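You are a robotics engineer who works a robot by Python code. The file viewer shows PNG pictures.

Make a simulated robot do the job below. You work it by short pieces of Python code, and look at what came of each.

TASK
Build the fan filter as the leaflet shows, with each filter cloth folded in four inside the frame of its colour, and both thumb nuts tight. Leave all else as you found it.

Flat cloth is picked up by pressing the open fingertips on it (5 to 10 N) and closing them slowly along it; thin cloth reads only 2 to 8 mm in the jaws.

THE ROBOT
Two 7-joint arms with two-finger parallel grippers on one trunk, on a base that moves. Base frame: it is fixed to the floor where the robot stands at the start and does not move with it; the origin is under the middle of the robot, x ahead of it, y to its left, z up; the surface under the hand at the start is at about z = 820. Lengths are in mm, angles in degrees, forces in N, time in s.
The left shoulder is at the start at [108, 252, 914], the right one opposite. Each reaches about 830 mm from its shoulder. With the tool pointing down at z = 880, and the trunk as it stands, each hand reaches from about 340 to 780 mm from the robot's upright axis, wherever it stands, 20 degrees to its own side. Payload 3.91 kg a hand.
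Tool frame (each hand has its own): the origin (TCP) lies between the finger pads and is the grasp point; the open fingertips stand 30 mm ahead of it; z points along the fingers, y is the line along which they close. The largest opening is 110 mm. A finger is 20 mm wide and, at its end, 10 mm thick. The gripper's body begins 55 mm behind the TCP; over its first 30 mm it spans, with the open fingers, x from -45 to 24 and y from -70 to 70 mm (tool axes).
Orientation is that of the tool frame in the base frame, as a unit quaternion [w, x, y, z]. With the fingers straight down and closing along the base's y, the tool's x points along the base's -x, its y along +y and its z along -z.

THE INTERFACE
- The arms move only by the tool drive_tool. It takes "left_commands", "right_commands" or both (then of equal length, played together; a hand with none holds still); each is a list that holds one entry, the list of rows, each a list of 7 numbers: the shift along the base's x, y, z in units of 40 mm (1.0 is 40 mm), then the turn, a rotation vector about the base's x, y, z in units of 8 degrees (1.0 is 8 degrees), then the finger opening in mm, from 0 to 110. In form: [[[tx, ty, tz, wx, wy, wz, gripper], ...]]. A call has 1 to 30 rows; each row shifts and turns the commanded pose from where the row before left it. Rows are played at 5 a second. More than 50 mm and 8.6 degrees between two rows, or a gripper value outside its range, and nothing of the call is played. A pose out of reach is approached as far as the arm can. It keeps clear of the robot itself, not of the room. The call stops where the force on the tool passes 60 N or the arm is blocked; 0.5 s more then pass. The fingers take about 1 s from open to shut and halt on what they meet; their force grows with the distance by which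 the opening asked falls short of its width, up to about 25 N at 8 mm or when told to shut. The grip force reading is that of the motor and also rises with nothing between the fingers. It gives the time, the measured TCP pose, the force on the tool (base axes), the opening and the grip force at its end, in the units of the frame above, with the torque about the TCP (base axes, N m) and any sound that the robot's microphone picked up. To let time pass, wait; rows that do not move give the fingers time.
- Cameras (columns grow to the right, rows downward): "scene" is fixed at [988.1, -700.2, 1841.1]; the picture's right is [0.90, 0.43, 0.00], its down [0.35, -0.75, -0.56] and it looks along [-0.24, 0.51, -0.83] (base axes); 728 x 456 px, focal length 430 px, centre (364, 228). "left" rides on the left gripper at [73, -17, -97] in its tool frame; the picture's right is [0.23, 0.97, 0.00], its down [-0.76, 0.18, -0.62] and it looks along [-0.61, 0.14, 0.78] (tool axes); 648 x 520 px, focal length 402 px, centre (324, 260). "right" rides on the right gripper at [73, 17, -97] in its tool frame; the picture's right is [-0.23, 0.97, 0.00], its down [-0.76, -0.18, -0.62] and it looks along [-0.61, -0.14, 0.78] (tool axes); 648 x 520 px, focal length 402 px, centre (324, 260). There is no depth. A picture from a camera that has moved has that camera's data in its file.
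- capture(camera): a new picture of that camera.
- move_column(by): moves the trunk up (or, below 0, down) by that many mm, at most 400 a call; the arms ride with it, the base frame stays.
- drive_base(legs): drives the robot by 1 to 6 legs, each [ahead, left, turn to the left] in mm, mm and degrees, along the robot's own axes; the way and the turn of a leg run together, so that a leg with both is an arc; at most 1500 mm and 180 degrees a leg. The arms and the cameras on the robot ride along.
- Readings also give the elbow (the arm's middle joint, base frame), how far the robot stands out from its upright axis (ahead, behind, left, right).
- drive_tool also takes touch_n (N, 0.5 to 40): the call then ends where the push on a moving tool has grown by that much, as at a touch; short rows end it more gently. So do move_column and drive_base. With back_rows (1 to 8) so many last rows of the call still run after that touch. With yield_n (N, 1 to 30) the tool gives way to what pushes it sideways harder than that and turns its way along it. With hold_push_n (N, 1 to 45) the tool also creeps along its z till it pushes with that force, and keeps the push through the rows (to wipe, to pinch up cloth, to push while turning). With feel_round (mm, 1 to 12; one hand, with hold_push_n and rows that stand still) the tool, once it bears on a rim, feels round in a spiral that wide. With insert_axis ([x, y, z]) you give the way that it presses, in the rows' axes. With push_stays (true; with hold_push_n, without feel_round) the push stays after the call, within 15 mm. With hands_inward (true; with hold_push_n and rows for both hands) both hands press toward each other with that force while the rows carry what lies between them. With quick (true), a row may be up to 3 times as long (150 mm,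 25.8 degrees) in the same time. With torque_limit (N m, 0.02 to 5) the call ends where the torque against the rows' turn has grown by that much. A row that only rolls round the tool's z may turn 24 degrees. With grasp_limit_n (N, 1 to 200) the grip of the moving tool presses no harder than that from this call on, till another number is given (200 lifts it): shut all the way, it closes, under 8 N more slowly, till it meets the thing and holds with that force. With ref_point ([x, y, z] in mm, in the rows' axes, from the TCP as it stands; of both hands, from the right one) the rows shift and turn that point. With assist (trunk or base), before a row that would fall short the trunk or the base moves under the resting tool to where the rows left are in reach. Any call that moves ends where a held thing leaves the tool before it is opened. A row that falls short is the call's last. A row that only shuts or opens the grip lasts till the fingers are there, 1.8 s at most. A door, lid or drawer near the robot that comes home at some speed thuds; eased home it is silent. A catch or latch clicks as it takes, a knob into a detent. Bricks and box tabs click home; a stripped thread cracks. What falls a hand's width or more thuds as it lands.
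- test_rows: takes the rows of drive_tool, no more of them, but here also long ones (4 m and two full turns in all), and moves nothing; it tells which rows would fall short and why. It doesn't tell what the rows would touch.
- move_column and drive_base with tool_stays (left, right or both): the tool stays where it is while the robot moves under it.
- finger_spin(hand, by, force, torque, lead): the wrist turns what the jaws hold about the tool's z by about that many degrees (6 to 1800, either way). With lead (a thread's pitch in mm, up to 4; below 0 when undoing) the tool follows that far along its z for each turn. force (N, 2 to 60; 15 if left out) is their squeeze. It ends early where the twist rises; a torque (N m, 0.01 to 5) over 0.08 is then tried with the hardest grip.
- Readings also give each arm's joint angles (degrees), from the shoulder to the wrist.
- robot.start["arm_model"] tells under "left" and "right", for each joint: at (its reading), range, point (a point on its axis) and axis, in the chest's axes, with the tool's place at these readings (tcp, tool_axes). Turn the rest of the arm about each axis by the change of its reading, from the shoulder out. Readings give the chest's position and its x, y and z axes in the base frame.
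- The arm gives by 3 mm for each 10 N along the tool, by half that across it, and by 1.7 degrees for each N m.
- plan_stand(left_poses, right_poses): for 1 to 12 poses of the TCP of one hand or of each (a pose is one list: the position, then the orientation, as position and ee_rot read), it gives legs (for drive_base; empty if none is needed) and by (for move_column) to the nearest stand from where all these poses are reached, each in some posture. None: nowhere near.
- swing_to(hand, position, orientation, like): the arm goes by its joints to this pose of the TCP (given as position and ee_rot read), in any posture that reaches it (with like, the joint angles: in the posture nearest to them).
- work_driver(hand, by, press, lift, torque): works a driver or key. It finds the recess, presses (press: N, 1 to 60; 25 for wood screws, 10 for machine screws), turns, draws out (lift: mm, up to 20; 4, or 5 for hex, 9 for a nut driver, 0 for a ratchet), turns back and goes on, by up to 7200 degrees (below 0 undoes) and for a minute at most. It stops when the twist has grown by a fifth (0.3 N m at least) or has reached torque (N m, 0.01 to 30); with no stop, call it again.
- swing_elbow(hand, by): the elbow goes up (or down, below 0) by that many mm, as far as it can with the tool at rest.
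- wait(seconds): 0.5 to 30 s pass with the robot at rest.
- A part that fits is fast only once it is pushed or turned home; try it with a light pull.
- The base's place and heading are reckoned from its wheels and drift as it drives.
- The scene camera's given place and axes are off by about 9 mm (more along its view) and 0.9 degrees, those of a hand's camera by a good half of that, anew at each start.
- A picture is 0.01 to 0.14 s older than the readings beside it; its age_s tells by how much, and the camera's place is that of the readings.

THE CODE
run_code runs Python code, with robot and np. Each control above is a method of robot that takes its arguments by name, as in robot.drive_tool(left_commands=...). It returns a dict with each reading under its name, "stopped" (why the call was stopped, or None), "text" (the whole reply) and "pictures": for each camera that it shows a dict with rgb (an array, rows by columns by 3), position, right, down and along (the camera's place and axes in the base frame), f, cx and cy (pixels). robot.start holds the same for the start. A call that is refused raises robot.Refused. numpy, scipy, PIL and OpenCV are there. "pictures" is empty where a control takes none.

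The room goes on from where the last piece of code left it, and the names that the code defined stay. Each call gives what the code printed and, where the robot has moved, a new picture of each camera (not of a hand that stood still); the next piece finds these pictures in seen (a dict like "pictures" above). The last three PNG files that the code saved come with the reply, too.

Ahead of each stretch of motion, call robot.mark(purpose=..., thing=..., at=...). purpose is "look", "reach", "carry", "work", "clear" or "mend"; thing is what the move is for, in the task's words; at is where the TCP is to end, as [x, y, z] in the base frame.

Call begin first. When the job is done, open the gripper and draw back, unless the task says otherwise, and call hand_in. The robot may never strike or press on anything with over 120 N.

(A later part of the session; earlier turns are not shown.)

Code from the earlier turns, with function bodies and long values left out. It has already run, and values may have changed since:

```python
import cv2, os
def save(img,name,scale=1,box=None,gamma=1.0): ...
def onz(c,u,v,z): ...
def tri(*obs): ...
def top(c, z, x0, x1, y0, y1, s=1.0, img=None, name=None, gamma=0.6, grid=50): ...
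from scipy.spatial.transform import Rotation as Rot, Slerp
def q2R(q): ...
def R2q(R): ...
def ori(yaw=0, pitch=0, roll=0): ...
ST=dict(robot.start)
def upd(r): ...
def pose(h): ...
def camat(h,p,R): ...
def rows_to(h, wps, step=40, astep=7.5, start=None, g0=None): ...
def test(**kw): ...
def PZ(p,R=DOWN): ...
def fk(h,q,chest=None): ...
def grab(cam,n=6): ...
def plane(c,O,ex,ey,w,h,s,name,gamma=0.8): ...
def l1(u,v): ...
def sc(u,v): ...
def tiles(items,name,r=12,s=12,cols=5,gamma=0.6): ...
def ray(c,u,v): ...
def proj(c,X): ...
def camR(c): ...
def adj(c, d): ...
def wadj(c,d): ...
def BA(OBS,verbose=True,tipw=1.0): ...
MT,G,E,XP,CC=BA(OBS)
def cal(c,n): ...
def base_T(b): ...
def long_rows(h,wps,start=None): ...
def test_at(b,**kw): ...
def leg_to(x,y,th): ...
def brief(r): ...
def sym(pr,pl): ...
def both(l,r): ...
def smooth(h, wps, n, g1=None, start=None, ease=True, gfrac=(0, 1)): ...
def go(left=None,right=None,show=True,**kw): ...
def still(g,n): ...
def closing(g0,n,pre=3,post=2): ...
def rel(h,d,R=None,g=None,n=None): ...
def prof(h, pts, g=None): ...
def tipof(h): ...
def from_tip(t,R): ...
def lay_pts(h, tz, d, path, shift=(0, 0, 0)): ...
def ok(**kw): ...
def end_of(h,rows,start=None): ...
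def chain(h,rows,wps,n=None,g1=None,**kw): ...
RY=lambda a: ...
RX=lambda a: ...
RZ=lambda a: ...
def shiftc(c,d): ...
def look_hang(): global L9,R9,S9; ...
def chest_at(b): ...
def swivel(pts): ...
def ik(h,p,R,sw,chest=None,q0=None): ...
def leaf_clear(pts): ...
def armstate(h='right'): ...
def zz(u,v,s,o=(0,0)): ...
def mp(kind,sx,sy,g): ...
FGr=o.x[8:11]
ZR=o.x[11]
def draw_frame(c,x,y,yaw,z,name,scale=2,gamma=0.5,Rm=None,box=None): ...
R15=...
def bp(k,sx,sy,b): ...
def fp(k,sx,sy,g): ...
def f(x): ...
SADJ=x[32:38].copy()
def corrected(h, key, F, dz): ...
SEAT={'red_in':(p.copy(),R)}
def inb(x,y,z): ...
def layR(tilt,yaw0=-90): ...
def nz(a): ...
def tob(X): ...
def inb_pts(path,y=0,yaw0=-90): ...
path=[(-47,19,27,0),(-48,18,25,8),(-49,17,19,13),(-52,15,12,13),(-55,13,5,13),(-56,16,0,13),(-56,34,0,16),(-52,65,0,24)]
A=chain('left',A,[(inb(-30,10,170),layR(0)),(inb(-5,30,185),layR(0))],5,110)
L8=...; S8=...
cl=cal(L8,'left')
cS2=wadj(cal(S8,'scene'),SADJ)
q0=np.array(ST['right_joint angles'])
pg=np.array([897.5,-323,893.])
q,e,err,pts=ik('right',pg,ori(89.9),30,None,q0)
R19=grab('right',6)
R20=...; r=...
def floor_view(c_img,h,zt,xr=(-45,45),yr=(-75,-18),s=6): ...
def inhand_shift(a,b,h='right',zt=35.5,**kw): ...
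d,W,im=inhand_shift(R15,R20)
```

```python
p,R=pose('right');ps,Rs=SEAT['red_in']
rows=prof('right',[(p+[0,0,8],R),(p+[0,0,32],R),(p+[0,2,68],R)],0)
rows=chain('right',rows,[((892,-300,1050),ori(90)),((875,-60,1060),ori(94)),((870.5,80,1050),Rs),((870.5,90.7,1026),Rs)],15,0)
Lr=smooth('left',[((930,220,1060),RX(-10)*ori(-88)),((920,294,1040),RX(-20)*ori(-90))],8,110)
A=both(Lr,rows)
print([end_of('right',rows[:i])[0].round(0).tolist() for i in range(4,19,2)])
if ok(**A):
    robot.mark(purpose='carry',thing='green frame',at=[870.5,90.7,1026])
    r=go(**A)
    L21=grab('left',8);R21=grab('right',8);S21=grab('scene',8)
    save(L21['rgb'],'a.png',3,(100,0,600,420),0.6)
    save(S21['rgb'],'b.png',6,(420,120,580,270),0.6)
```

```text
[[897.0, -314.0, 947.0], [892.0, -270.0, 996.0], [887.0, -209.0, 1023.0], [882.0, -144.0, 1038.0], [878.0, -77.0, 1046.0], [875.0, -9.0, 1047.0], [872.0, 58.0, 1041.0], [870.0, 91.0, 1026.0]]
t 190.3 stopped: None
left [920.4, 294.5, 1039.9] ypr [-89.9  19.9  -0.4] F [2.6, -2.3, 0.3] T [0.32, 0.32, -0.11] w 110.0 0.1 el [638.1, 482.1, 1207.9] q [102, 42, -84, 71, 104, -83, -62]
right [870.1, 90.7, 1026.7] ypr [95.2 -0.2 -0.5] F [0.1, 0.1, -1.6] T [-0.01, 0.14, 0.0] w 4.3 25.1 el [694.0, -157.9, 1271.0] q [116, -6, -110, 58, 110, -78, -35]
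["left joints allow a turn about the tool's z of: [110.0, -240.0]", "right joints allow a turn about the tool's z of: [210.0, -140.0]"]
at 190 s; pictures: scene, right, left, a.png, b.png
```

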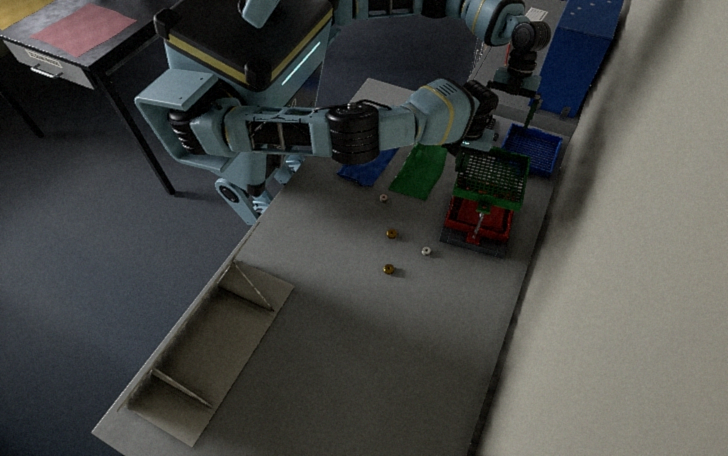

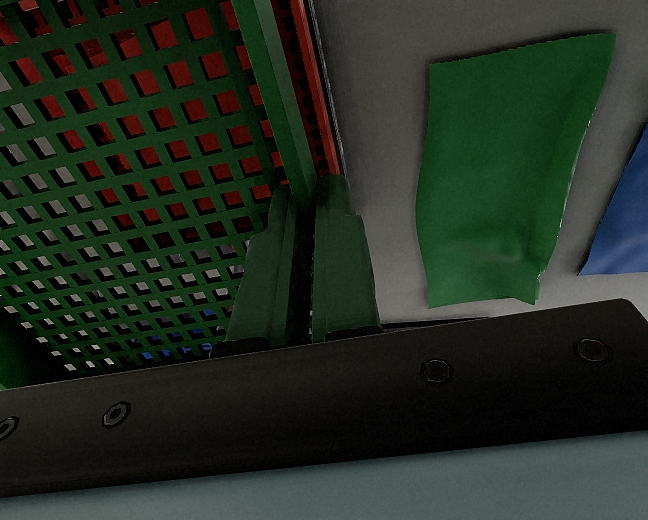

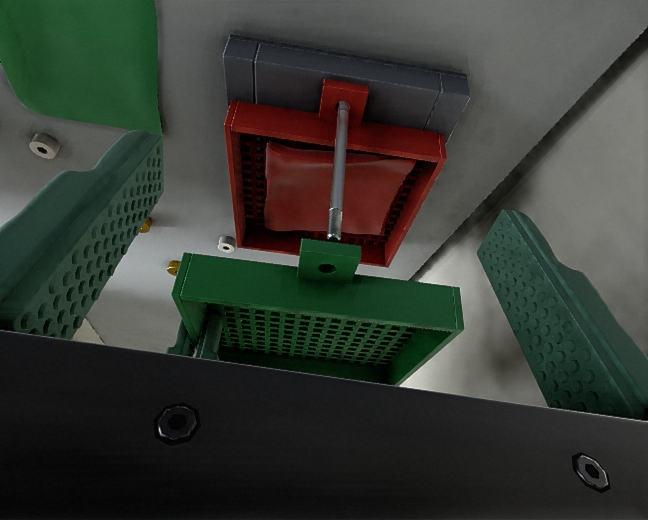

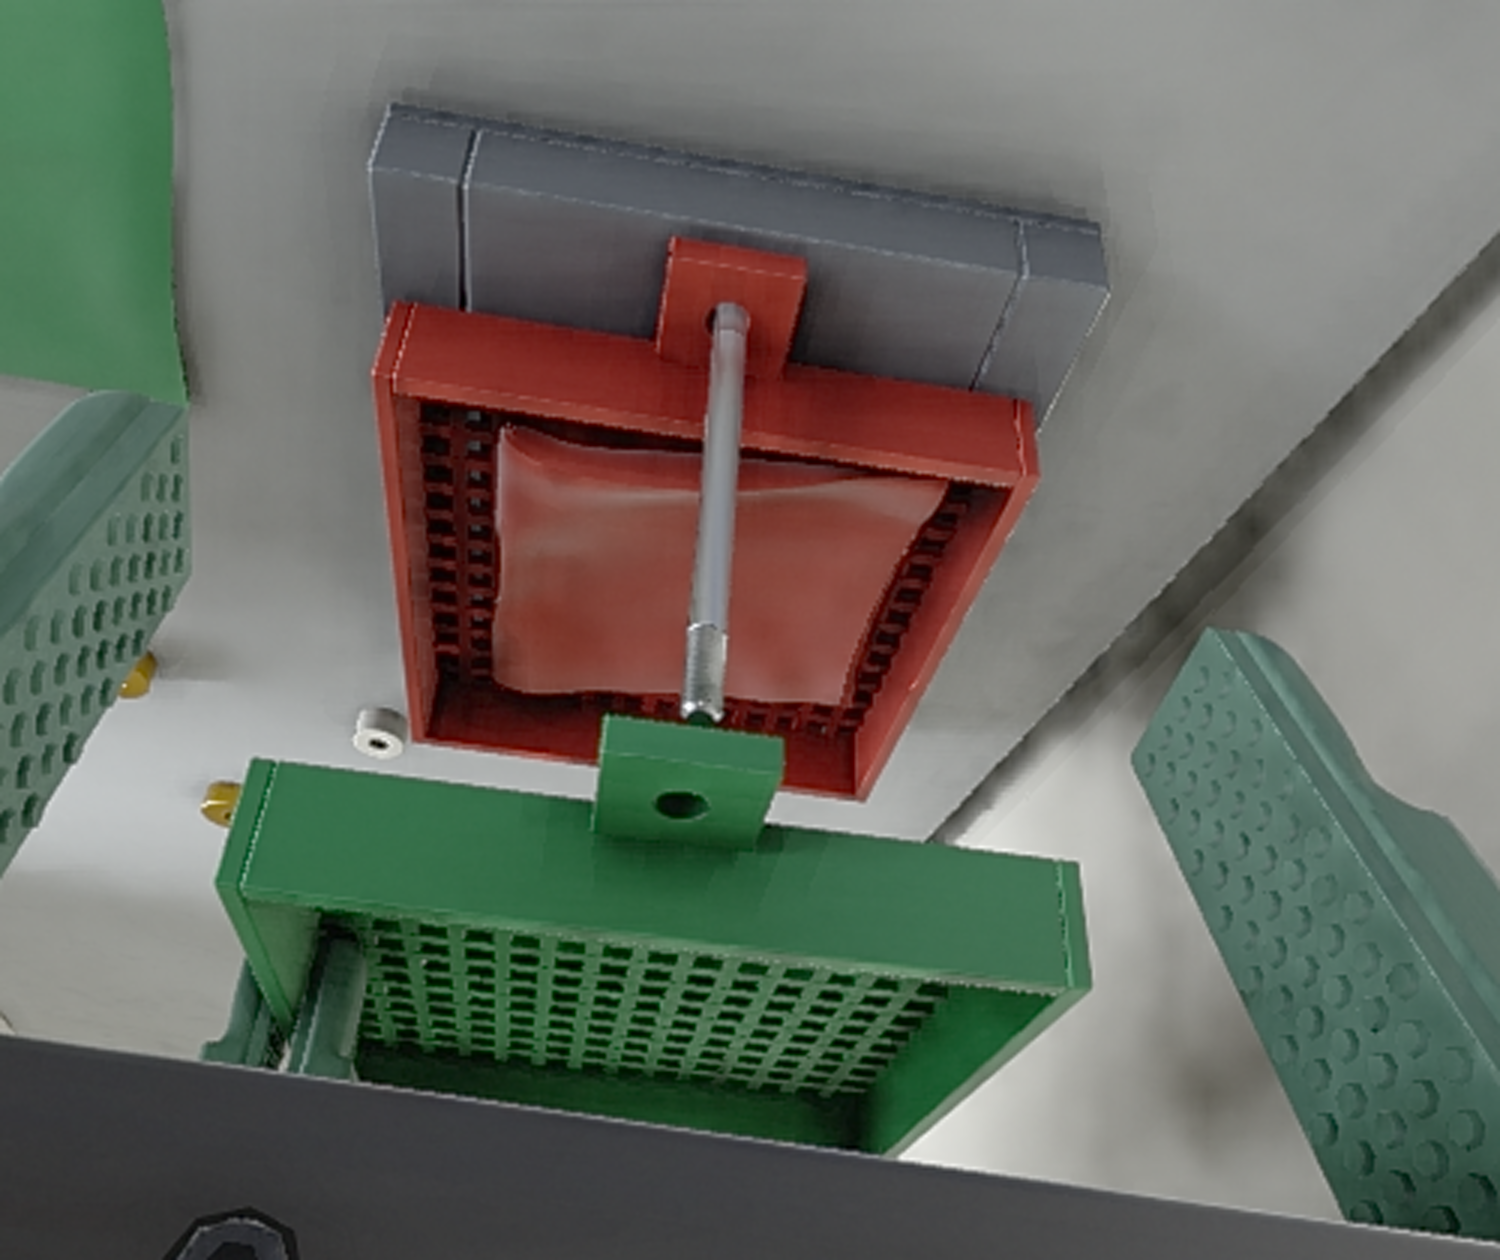

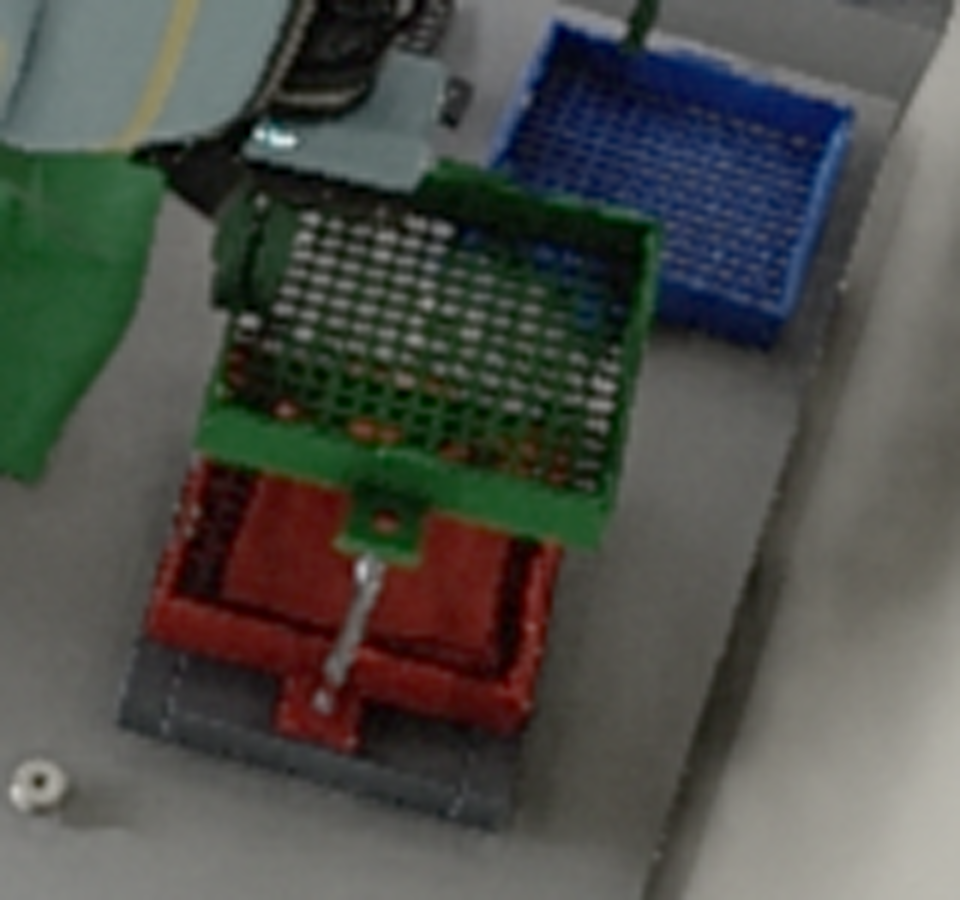

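```python
import inspect
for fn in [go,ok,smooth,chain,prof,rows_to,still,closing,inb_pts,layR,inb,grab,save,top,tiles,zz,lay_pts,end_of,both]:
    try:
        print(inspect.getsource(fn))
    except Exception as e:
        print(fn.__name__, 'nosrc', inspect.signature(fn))
print(pose('left'),pose('right'))
print(SEAT)
L=grab('left',2); S=grab('scene',2)
print(type(L), L.keys())
```

```text
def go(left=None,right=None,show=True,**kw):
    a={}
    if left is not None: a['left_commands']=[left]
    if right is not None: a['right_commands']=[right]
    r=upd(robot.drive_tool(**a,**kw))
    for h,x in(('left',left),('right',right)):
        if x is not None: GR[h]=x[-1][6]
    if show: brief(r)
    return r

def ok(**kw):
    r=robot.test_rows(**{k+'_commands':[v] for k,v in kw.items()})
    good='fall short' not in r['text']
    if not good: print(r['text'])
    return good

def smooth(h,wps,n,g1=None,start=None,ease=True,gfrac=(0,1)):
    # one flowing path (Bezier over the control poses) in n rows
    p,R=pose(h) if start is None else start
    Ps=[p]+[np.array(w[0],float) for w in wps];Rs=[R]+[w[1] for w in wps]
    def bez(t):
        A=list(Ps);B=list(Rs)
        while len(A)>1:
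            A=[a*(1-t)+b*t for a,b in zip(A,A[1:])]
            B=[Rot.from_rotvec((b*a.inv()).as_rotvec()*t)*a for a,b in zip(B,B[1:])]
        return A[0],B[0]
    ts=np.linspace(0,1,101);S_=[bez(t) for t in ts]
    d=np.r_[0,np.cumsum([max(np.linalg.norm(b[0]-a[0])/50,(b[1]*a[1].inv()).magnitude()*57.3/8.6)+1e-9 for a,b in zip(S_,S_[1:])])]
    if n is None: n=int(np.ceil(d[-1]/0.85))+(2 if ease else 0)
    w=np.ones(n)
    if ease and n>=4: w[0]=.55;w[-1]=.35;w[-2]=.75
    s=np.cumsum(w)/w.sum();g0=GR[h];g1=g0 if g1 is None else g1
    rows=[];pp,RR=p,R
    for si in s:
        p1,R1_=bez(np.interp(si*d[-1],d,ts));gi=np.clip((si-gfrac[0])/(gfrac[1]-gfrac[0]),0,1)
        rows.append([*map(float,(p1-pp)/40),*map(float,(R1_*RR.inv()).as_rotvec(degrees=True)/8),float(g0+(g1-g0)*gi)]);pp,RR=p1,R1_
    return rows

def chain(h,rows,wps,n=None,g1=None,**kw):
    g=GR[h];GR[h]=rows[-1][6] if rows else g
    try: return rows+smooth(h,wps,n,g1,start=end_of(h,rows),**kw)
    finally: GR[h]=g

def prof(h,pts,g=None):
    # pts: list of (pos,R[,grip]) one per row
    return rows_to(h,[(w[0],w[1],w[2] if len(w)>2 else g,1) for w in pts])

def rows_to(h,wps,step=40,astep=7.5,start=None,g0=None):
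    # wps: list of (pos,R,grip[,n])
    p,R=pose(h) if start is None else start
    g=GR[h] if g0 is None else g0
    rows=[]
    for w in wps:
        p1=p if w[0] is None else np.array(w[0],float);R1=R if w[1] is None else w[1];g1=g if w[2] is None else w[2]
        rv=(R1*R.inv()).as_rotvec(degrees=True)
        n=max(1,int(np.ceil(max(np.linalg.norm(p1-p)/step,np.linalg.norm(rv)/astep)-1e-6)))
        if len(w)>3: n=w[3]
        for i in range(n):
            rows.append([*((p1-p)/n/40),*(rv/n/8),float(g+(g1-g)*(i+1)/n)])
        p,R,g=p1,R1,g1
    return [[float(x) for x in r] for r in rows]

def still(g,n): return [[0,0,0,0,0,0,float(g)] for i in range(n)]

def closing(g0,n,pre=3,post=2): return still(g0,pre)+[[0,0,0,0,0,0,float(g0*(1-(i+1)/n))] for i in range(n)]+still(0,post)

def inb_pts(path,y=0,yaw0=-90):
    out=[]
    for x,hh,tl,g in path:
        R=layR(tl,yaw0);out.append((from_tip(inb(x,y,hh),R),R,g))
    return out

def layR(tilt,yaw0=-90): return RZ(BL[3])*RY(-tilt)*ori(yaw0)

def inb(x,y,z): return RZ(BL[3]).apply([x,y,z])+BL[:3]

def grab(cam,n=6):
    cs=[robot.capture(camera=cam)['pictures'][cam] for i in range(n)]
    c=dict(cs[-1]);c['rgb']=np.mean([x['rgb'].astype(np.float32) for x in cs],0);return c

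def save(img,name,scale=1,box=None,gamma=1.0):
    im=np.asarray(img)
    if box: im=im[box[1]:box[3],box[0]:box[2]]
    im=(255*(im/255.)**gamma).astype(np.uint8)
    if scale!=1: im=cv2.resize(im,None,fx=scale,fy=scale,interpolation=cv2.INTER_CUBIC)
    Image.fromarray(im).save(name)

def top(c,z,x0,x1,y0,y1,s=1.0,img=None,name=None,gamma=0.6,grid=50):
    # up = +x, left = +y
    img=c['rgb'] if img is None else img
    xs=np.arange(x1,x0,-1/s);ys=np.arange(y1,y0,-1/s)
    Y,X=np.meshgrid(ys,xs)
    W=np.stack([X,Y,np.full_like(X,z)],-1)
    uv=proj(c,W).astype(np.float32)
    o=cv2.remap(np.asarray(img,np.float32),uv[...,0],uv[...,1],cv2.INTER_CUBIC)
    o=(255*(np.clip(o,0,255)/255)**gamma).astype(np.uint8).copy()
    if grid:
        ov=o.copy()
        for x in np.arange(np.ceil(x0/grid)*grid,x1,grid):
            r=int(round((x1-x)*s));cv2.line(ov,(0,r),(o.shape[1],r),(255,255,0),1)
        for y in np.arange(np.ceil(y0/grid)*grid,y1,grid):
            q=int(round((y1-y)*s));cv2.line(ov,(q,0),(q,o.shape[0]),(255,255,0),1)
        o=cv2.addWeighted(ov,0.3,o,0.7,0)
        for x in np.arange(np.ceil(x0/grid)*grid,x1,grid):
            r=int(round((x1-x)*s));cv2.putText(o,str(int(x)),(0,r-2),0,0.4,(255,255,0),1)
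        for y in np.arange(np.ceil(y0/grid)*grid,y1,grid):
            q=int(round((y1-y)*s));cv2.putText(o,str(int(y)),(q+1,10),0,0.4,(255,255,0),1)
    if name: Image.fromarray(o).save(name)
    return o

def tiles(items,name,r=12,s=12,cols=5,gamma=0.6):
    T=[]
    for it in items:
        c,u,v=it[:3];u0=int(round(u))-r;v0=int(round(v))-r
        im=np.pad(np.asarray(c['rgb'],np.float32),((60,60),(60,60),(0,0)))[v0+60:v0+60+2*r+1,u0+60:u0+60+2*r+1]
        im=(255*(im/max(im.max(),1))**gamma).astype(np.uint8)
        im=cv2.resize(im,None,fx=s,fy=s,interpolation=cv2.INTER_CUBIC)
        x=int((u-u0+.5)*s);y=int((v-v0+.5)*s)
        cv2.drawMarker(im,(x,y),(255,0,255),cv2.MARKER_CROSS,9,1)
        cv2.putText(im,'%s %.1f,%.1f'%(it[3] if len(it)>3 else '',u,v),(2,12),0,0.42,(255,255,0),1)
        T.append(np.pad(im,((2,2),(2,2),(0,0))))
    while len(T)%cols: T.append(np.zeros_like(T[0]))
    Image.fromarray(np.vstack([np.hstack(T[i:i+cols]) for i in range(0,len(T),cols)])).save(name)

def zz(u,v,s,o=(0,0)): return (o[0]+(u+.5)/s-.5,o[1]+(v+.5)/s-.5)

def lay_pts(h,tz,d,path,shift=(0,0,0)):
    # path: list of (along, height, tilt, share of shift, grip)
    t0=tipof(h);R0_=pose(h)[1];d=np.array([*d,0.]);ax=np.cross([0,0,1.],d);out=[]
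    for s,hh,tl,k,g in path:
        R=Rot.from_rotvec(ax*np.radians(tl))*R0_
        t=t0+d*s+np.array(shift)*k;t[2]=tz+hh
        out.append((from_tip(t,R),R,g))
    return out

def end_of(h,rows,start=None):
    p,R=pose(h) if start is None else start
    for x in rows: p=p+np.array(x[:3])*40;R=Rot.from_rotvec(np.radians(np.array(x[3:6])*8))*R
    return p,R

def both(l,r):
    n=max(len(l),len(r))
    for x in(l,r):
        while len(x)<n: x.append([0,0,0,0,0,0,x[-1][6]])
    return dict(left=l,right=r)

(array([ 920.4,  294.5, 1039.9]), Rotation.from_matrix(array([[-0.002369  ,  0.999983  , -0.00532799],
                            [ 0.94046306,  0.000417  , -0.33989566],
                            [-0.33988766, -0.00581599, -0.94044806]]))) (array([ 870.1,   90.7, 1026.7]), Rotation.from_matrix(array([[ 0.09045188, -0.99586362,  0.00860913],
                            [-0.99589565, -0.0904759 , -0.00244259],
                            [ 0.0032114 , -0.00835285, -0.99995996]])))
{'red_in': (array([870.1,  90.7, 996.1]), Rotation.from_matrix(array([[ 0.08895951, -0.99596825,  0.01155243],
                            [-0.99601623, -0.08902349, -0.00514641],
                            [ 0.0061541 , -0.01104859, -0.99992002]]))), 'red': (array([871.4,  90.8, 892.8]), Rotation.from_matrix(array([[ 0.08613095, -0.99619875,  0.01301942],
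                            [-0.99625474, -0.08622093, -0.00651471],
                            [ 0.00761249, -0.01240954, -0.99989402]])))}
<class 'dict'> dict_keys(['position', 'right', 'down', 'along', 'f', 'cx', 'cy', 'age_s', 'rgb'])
at 190 s; pictures: none, as the robot has not moved
```

```python
save(L['rgb'],'a.png',1.6,None,0.7); save(S['rgb'],'b.png',1.6,None,0.7)
Rr=grab('right',2); save(Rr['rgb'],'c.png',1.3,None,0.7)
```

```text
at 190 s; pictures: a.png, b.png, c.png
```

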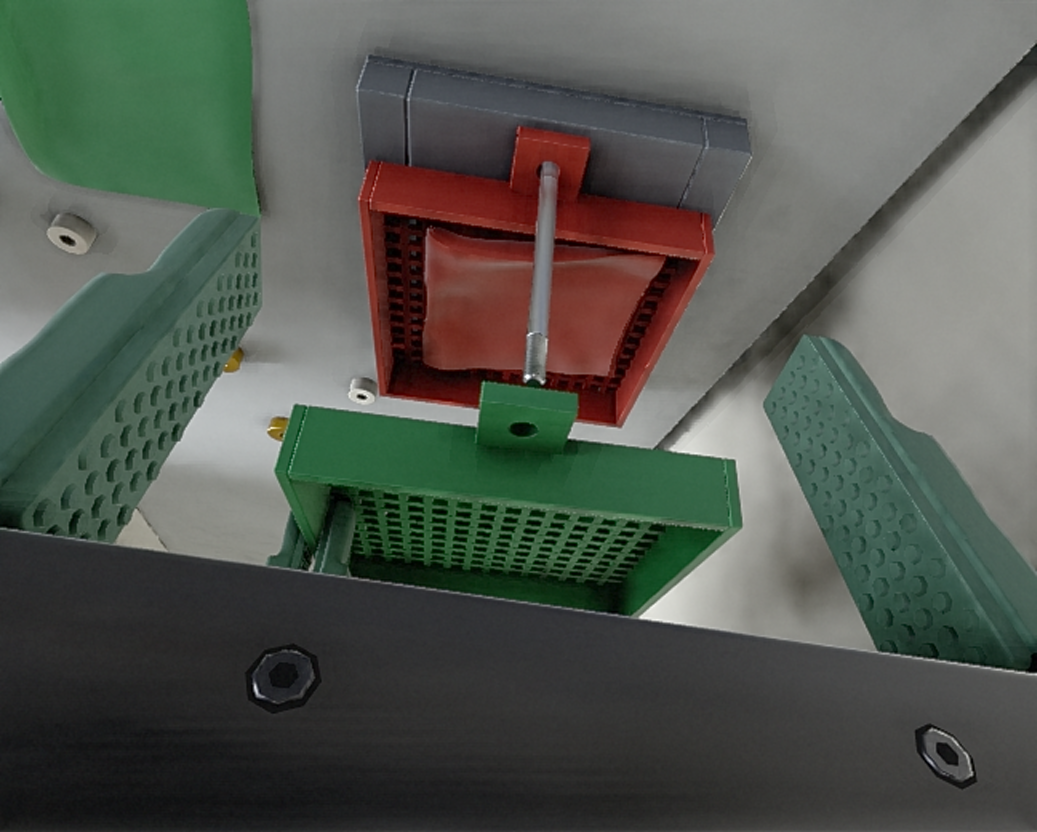

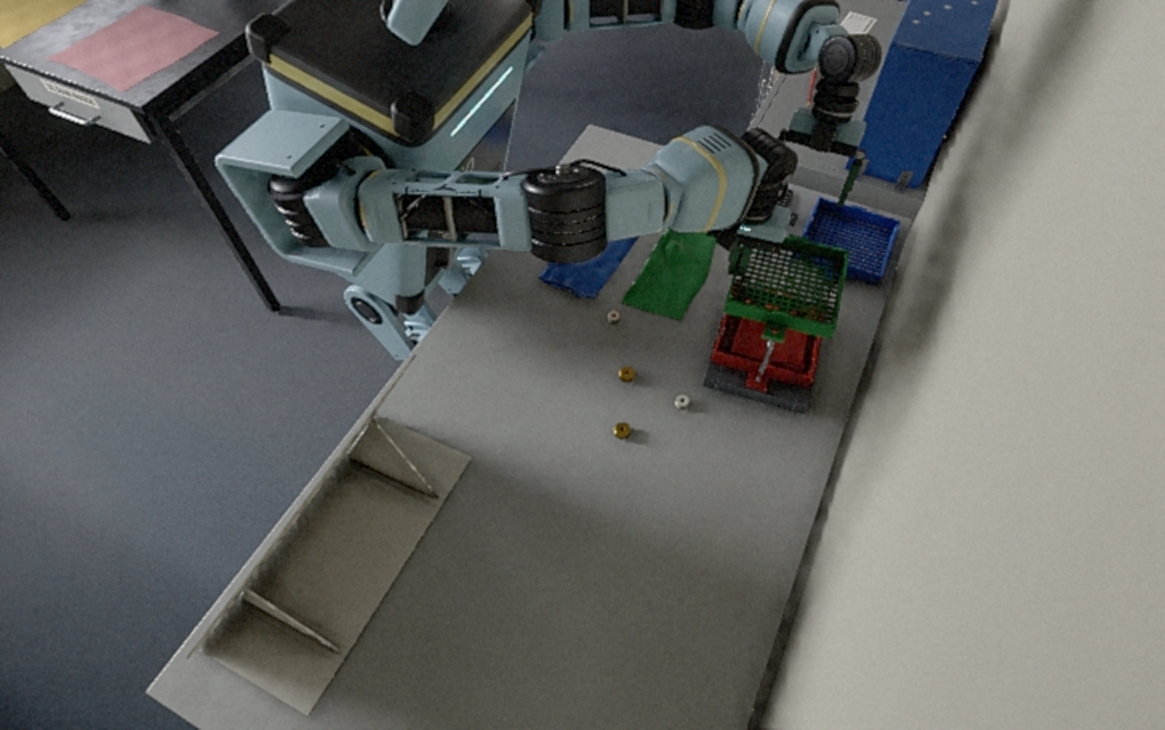

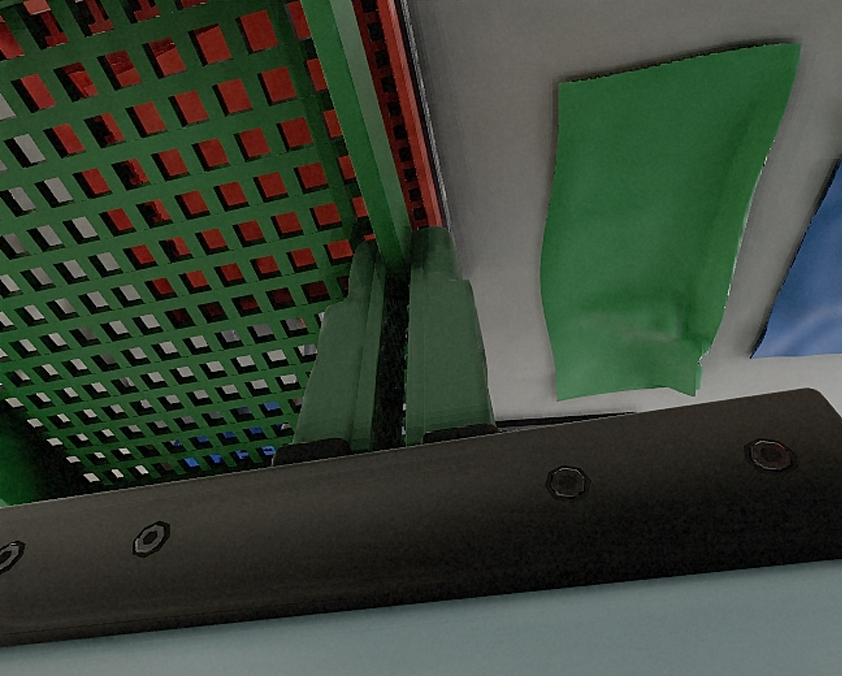

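```python
p,R=pose('right')
robot.mark(purpose='carry',thing='green frame',at=[871.4,90.8,917])
pts=[(np.array([870.6,90.7,1022.7]),R),(np.array([871.0,90.7,1018.7]),R)]+[(np.array([871.0,90.7,z]),R) for z in (1014.7,1010.7,1006.7,1002.7,998.7,994.7)]
r=go(right=prof('right',pts,0),touch_n=4)
L=grab('left',3); save(L['rgb'],'a.png',3,(200,130,460,330),0.7)
S=grab('scene',4); save(S['rgb'],'b.png',6,(430,140,550,270),0.6)
```

```text
t 192.4 stopped: None
left [920.4, 294.4, 1039.7] ypr [-89.9  19.9  -0.4] F [2.6, -2.4, 0.1] T [0.33, 0.31, -0.12] w 110.0 0.0 el [638.1, 482.1, 1207.9] q [102, 42, -84, 71, 104, -83, -62]
right [870.9, 90.0, 994.2] ypr [95.1 -0.6 -0.5] F [0.4, 0.2, -1.3] T [-0.05, 0.15, 0.0] w 4.3 24.6 el [696.1, -155.1, 1250.8] q [113, -7, -111, 57, 107, -76, -34]
["right joints allow a turn about the tool's z of: [210.0, -130.0]"]
at 192 s; pictures: scene, right, a.png, b.png
```

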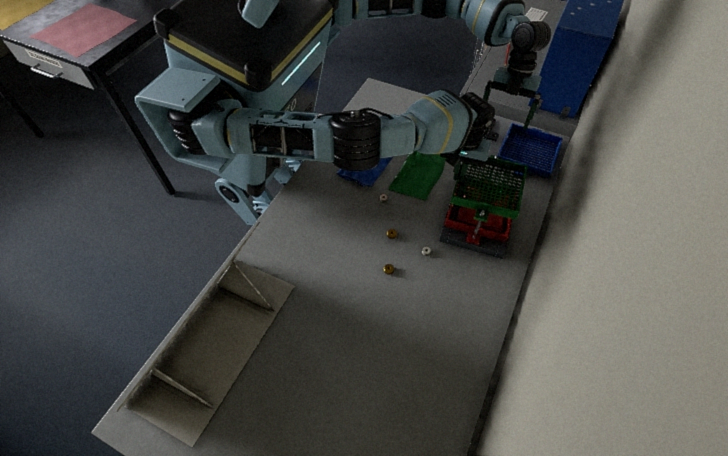

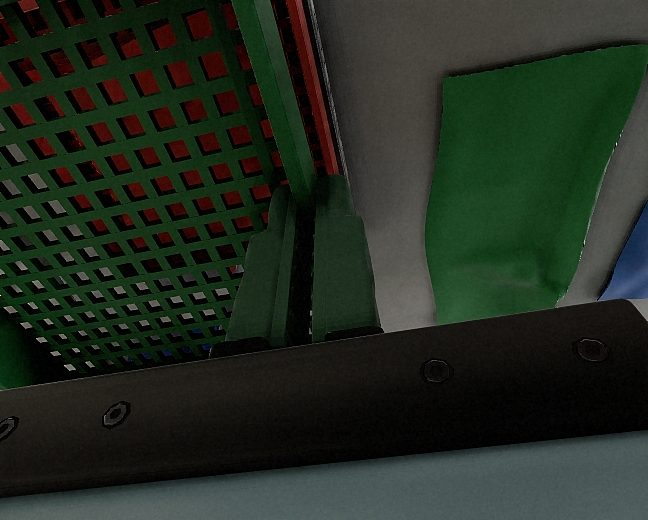

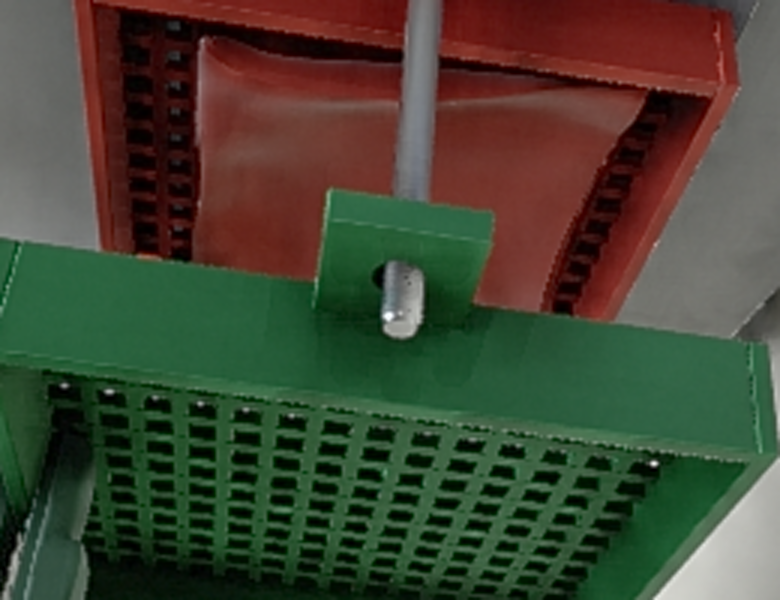

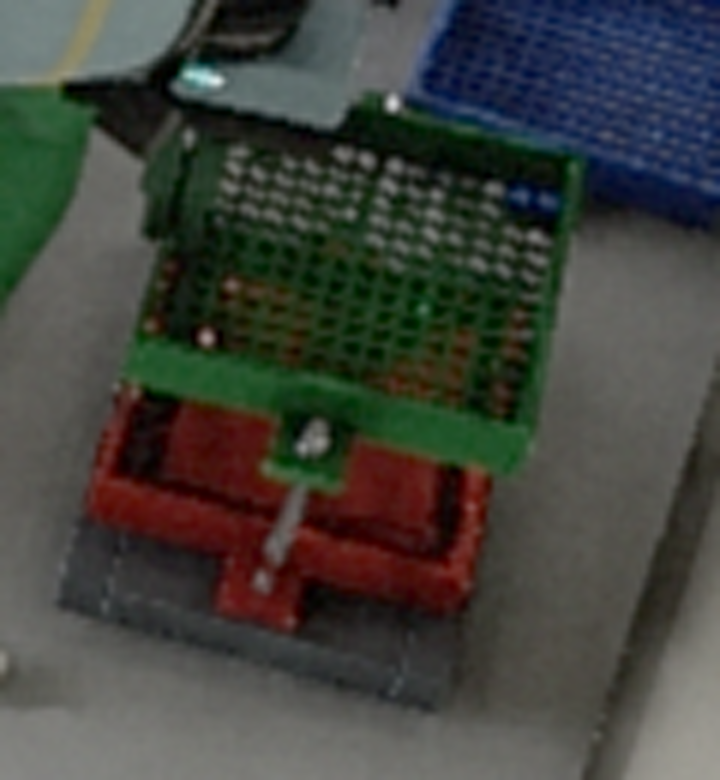

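```python
p,R=pose('right')
pts=[(np.array([871.2+0.4*min(1,(994-z)/60),90.6,z]),R) for z in (986,974,961,948,937,929)]
r=go(right=prof('right',pts,0))
if r['stopped'] is None and abs(ST['right']['force'][2])<5 if False else r['stopped'] is None:
    pts=[(np.array([871.6,90.6,z]),R) for z in (925,922,919,916.5,914.5,912.5)]
    r=go(right=prof('right',pts,0),touch_n=4)
L=grab('left',3); save(L['rgb'],'a.png',2.5,(190,20,500,300),0.7)
S=grab('scene',4); save(S['rgb'],'b.png',6,(430,140,550,270),0.6)
```

```text
t 194.0 stopped: None
left [920.5, 294.4, 1040.1] ypr [-89.9  19.9  -0.4] F [2.6, -2.6, -0.2] T [0.34, 0.34, -0.12] w 110.0 0.0 el [638.1, 482.1, 1207.9] q [102, 42, -84, 71, 104, -83, -62]
right [872.3, 90.9, 929.1] ypr [95.2 -0.7 -0.6] F [0.3, 0.2, -0.7] T [-0.04, 0.13, 0.01] w 4.3 25.0 el [694.2, -142.1, 1215.2] q [107, -9, -116, 53, 106, -70, -36]
["right joints allow a turn about the tool's z of: [210.0, -130.0]"]
t 195.6 stopped: stopped in row 6 (right hand): the force on the tool changed by as much as was asked; the commanded pose now lies on the row's line, as far along as the tool got
left [920.2, 294.3, 1039.7] ypr [-89.9  19.9  -0.4] F [2.6, -2.6, 0.6] T [0.38, 0.33, -0.13] w 110.0 0.1 el [638.1, 482.1, 1207.9] q [102, 42, -84, 71, 104, -83, -62]
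right [871.4, 91.3, 918.6] ypr [94.9 -0.2 -0.5] F [0.4, 0.3, 0.1] T [0.05, 0.1, -0.01] w 4.3 25.2 el [693.8, -140.9, 1207.8] q [105, -9, -116, 52, 105, -70, -36]
["right joints allow a turn about the tool's z of: [210.0, -130.0]", "stopped in row 6 (right hand): the force on the tool changed by as much as was asked; the commanded pose now lies on the row's line, as far along as the tool got"]
at 196 s; pictures: scene, right, a.png, b.png
```

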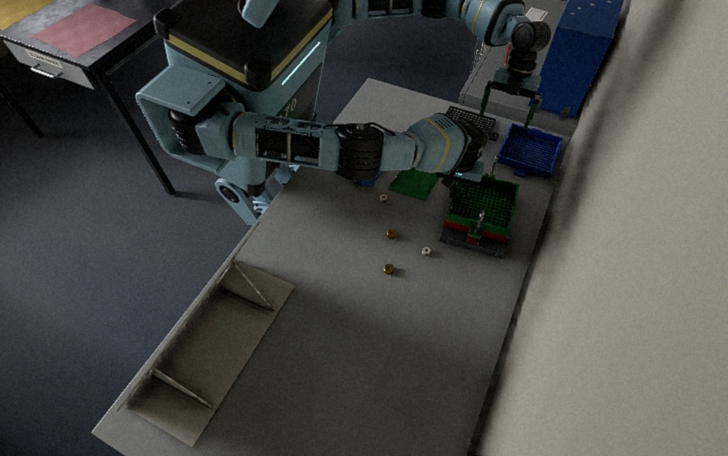

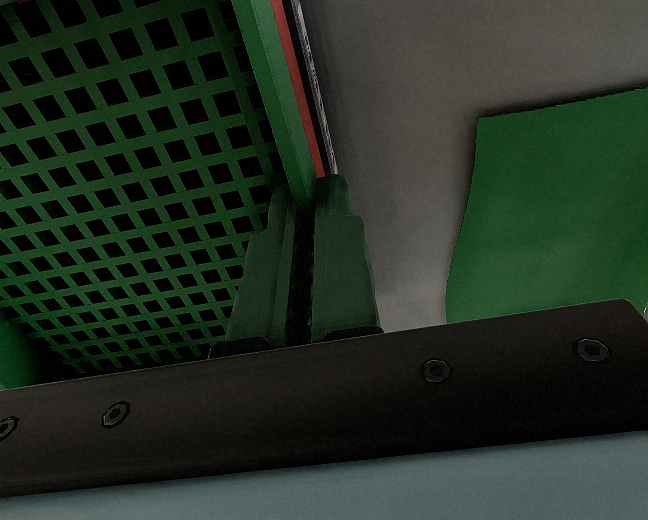

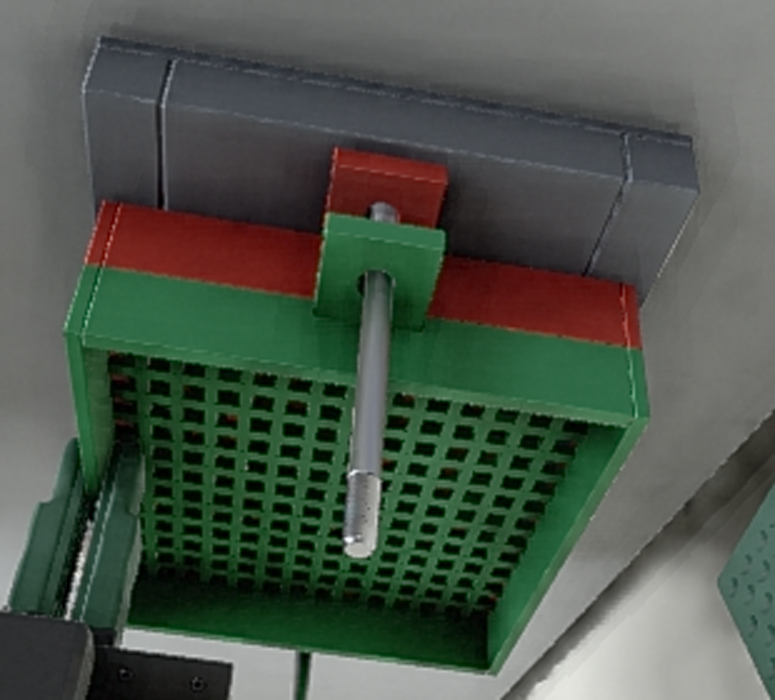

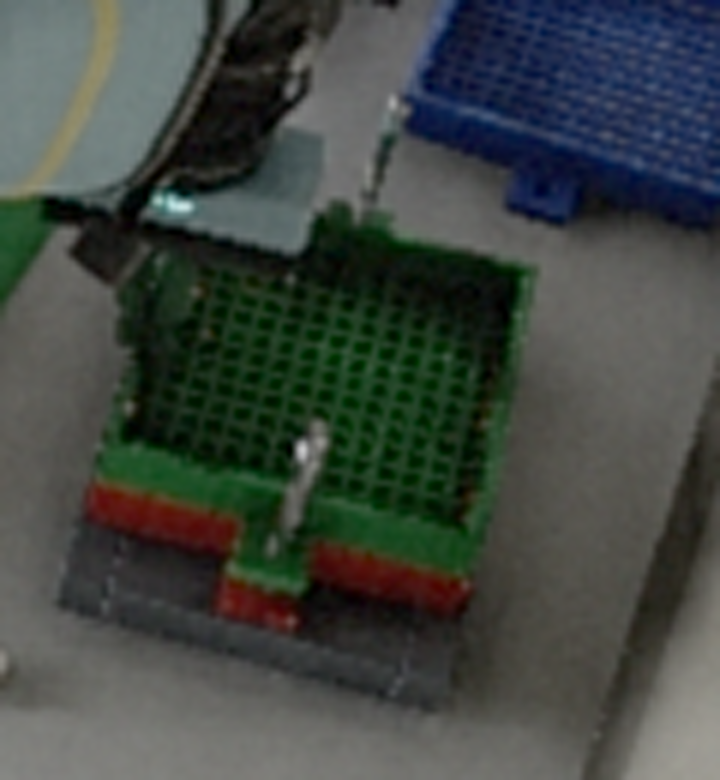

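```python
p,R=pose('right');SEAT['green']=(p.copy(),R)
rr=prof('right',[(p,R,14),(p+[0,0,3],R,20),(p+[0,0,16],R,24),(p+[0,0,42],R,24)])
OBS_R=(np.array([948,-108,1048.]),RX(20)*ori(90))
rr=chain('right',rr,[(p+[0,0,130],R),((890,-40,1055),RX(12)*ori(92)),OBS_R],9,110,gfrac=(0.2,0.9))
ll=still(110,3)+smooth('left',[((800,285,1045),ori(-40)),((728,235,1010),ori(-2)),((722,232,965),ori(0))],15,75)
b=both(ll,rr)
print(len(ll),max(np.linalg.norm(x[3:6])*8 for x in ll),max(np.linalg.norm(x[:3])*40 for x in rr))
if ok(**b):
    robot.mark(purpose='reach',thing='green filter cloth',at=[722,232,965])
    r=go(**b)
    L=grab('left',4);Rr=grab('right',4);S=grab('scene',4)
    save(L['rgb'],'a.png',1.6,None,0.7);save(Rr['rgb'],'b.png',1.6,None,0.7)
    top(cal(L,'left'),820,600,860,50,380,2.5,None,'c.png',0.7,20)
```

```text
18 6.810212724445622 33.95588901214645
t 200.1 stopped: None
left [721.9, 232.3, 965.2] ypr [0.2 0.1 0.3] F [0.3, 0.0, -0.4] T [0.01, 0.04, 0.01] w 75.1 0.1 el [608.9, 515.0, 1198.1] q [100, 50, -96, 122, 81, -83, 74]
right [947.6, -108.7, 1048.5] ypr [90.1 19.7  0.3] F [-0.5, -0.3, -0.1] T [0.05, -0.05, -0.02] w 110.0 0.1 el [684.2, -330.1, 1251.0] q [111, 24, -101, 61, 116, -74, -57]
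["left joints allow a turn about the tool's z of: [240.0, -100.0]", "right joints allow a turn about the tool's z of: [240.0, -110.0]"]
at 200 s; pictures: scene, right, left, a.png, b.png, c.png
```

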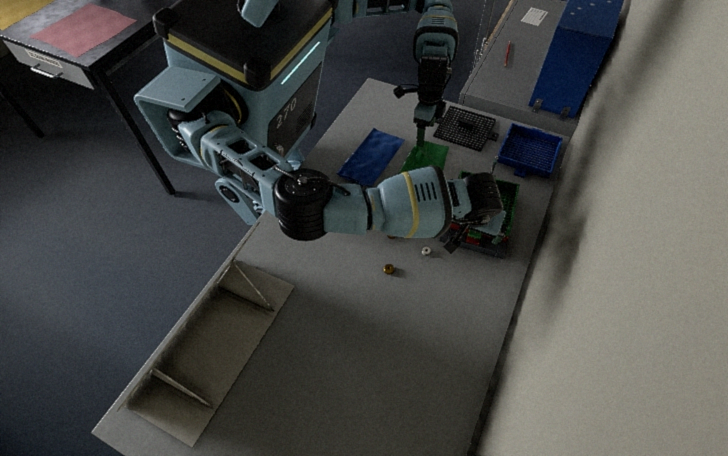

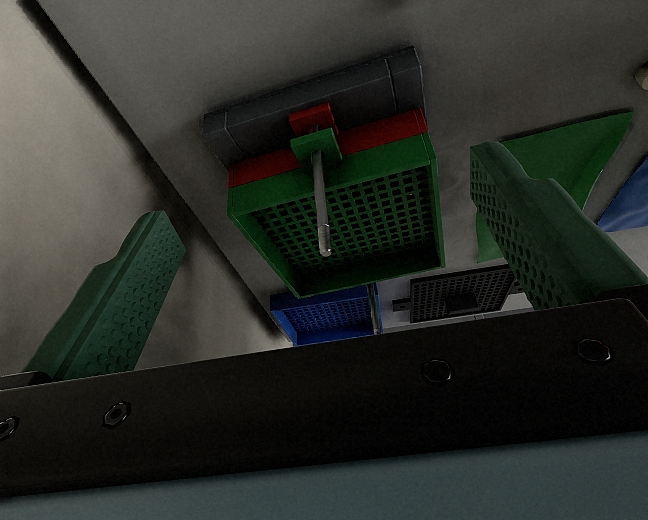

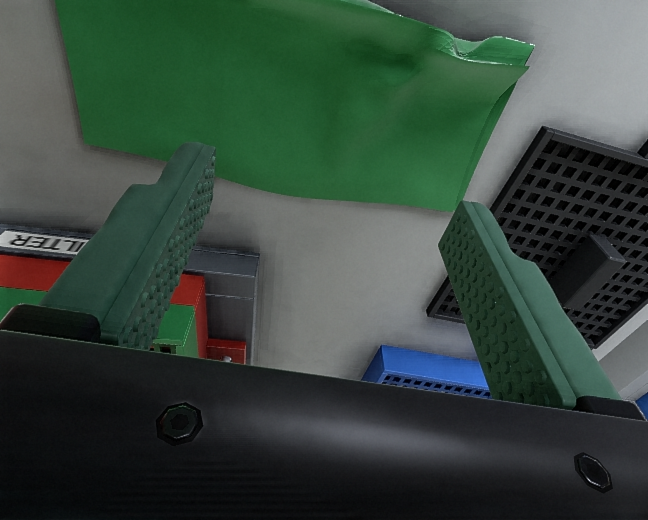

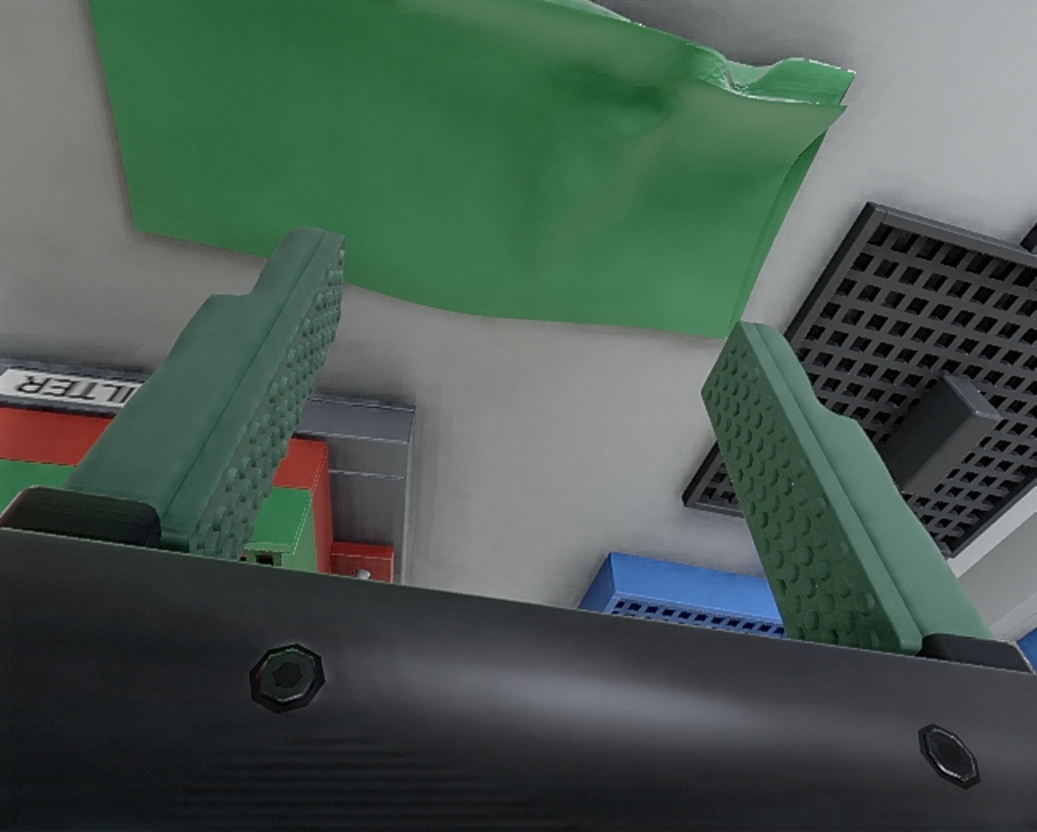

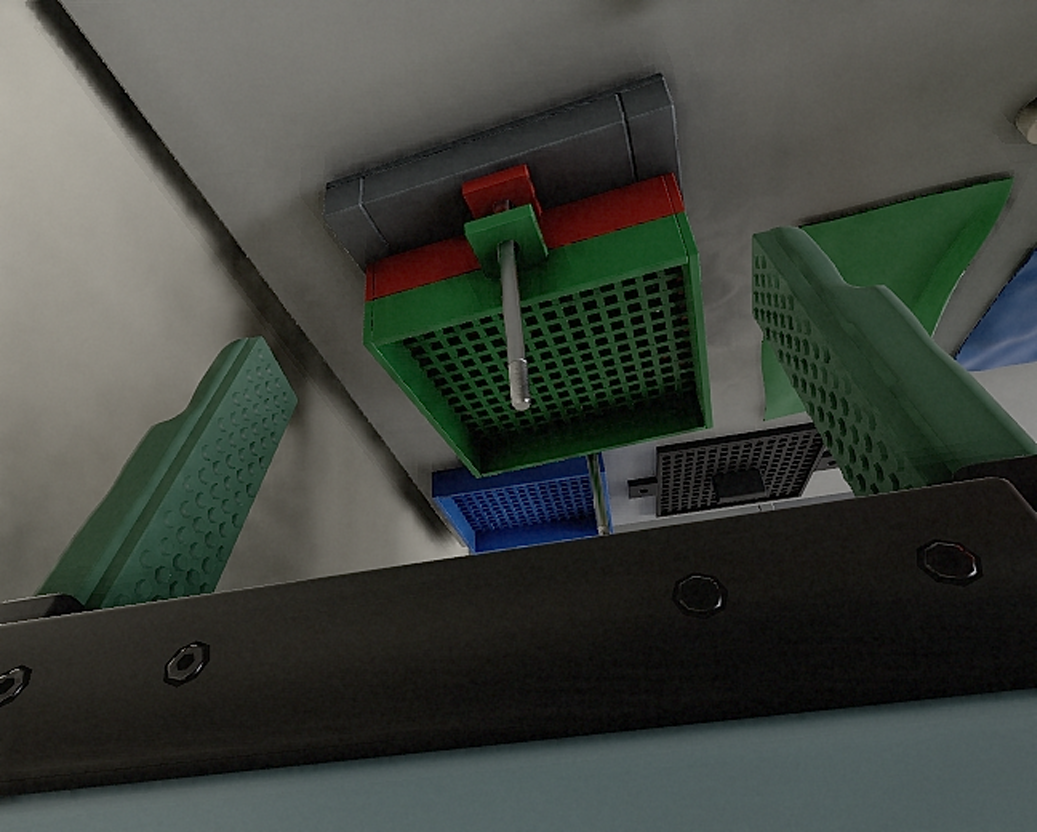

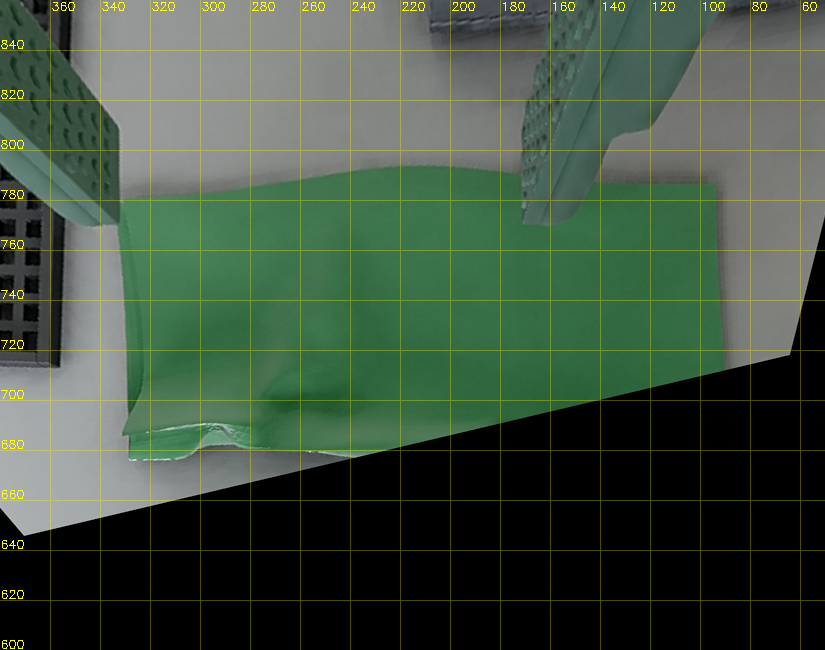

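```python
L22,R22,S22=L,Rr,S
save(L['rgb'],'a.png',4,(330,0,560,130),0.7)
save(S['rgb'],'b.png',8,(330,110,470,200),0.6)
save(Rr['rgb'],'c.png',5,(470,90,648,280),0.6)
print(cal(L,'left')['position'],cal(Rr,'right')['position'])
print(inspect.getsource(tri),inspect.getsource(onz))
```

```text
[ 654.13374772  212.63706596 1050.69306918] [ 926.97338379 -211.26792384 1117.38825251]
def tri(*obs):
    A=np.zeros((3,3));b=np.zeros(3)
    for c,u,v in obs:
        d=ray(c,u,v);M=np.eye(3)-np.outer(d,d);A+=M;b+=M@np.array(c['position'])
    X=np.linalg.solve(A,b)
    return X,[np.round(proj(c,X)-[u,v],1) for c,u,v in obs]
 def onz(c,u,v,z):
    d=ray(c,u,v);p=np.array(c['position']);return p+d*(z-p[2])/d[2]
at 200 s; pictures: a.png, b.png, c.png
```

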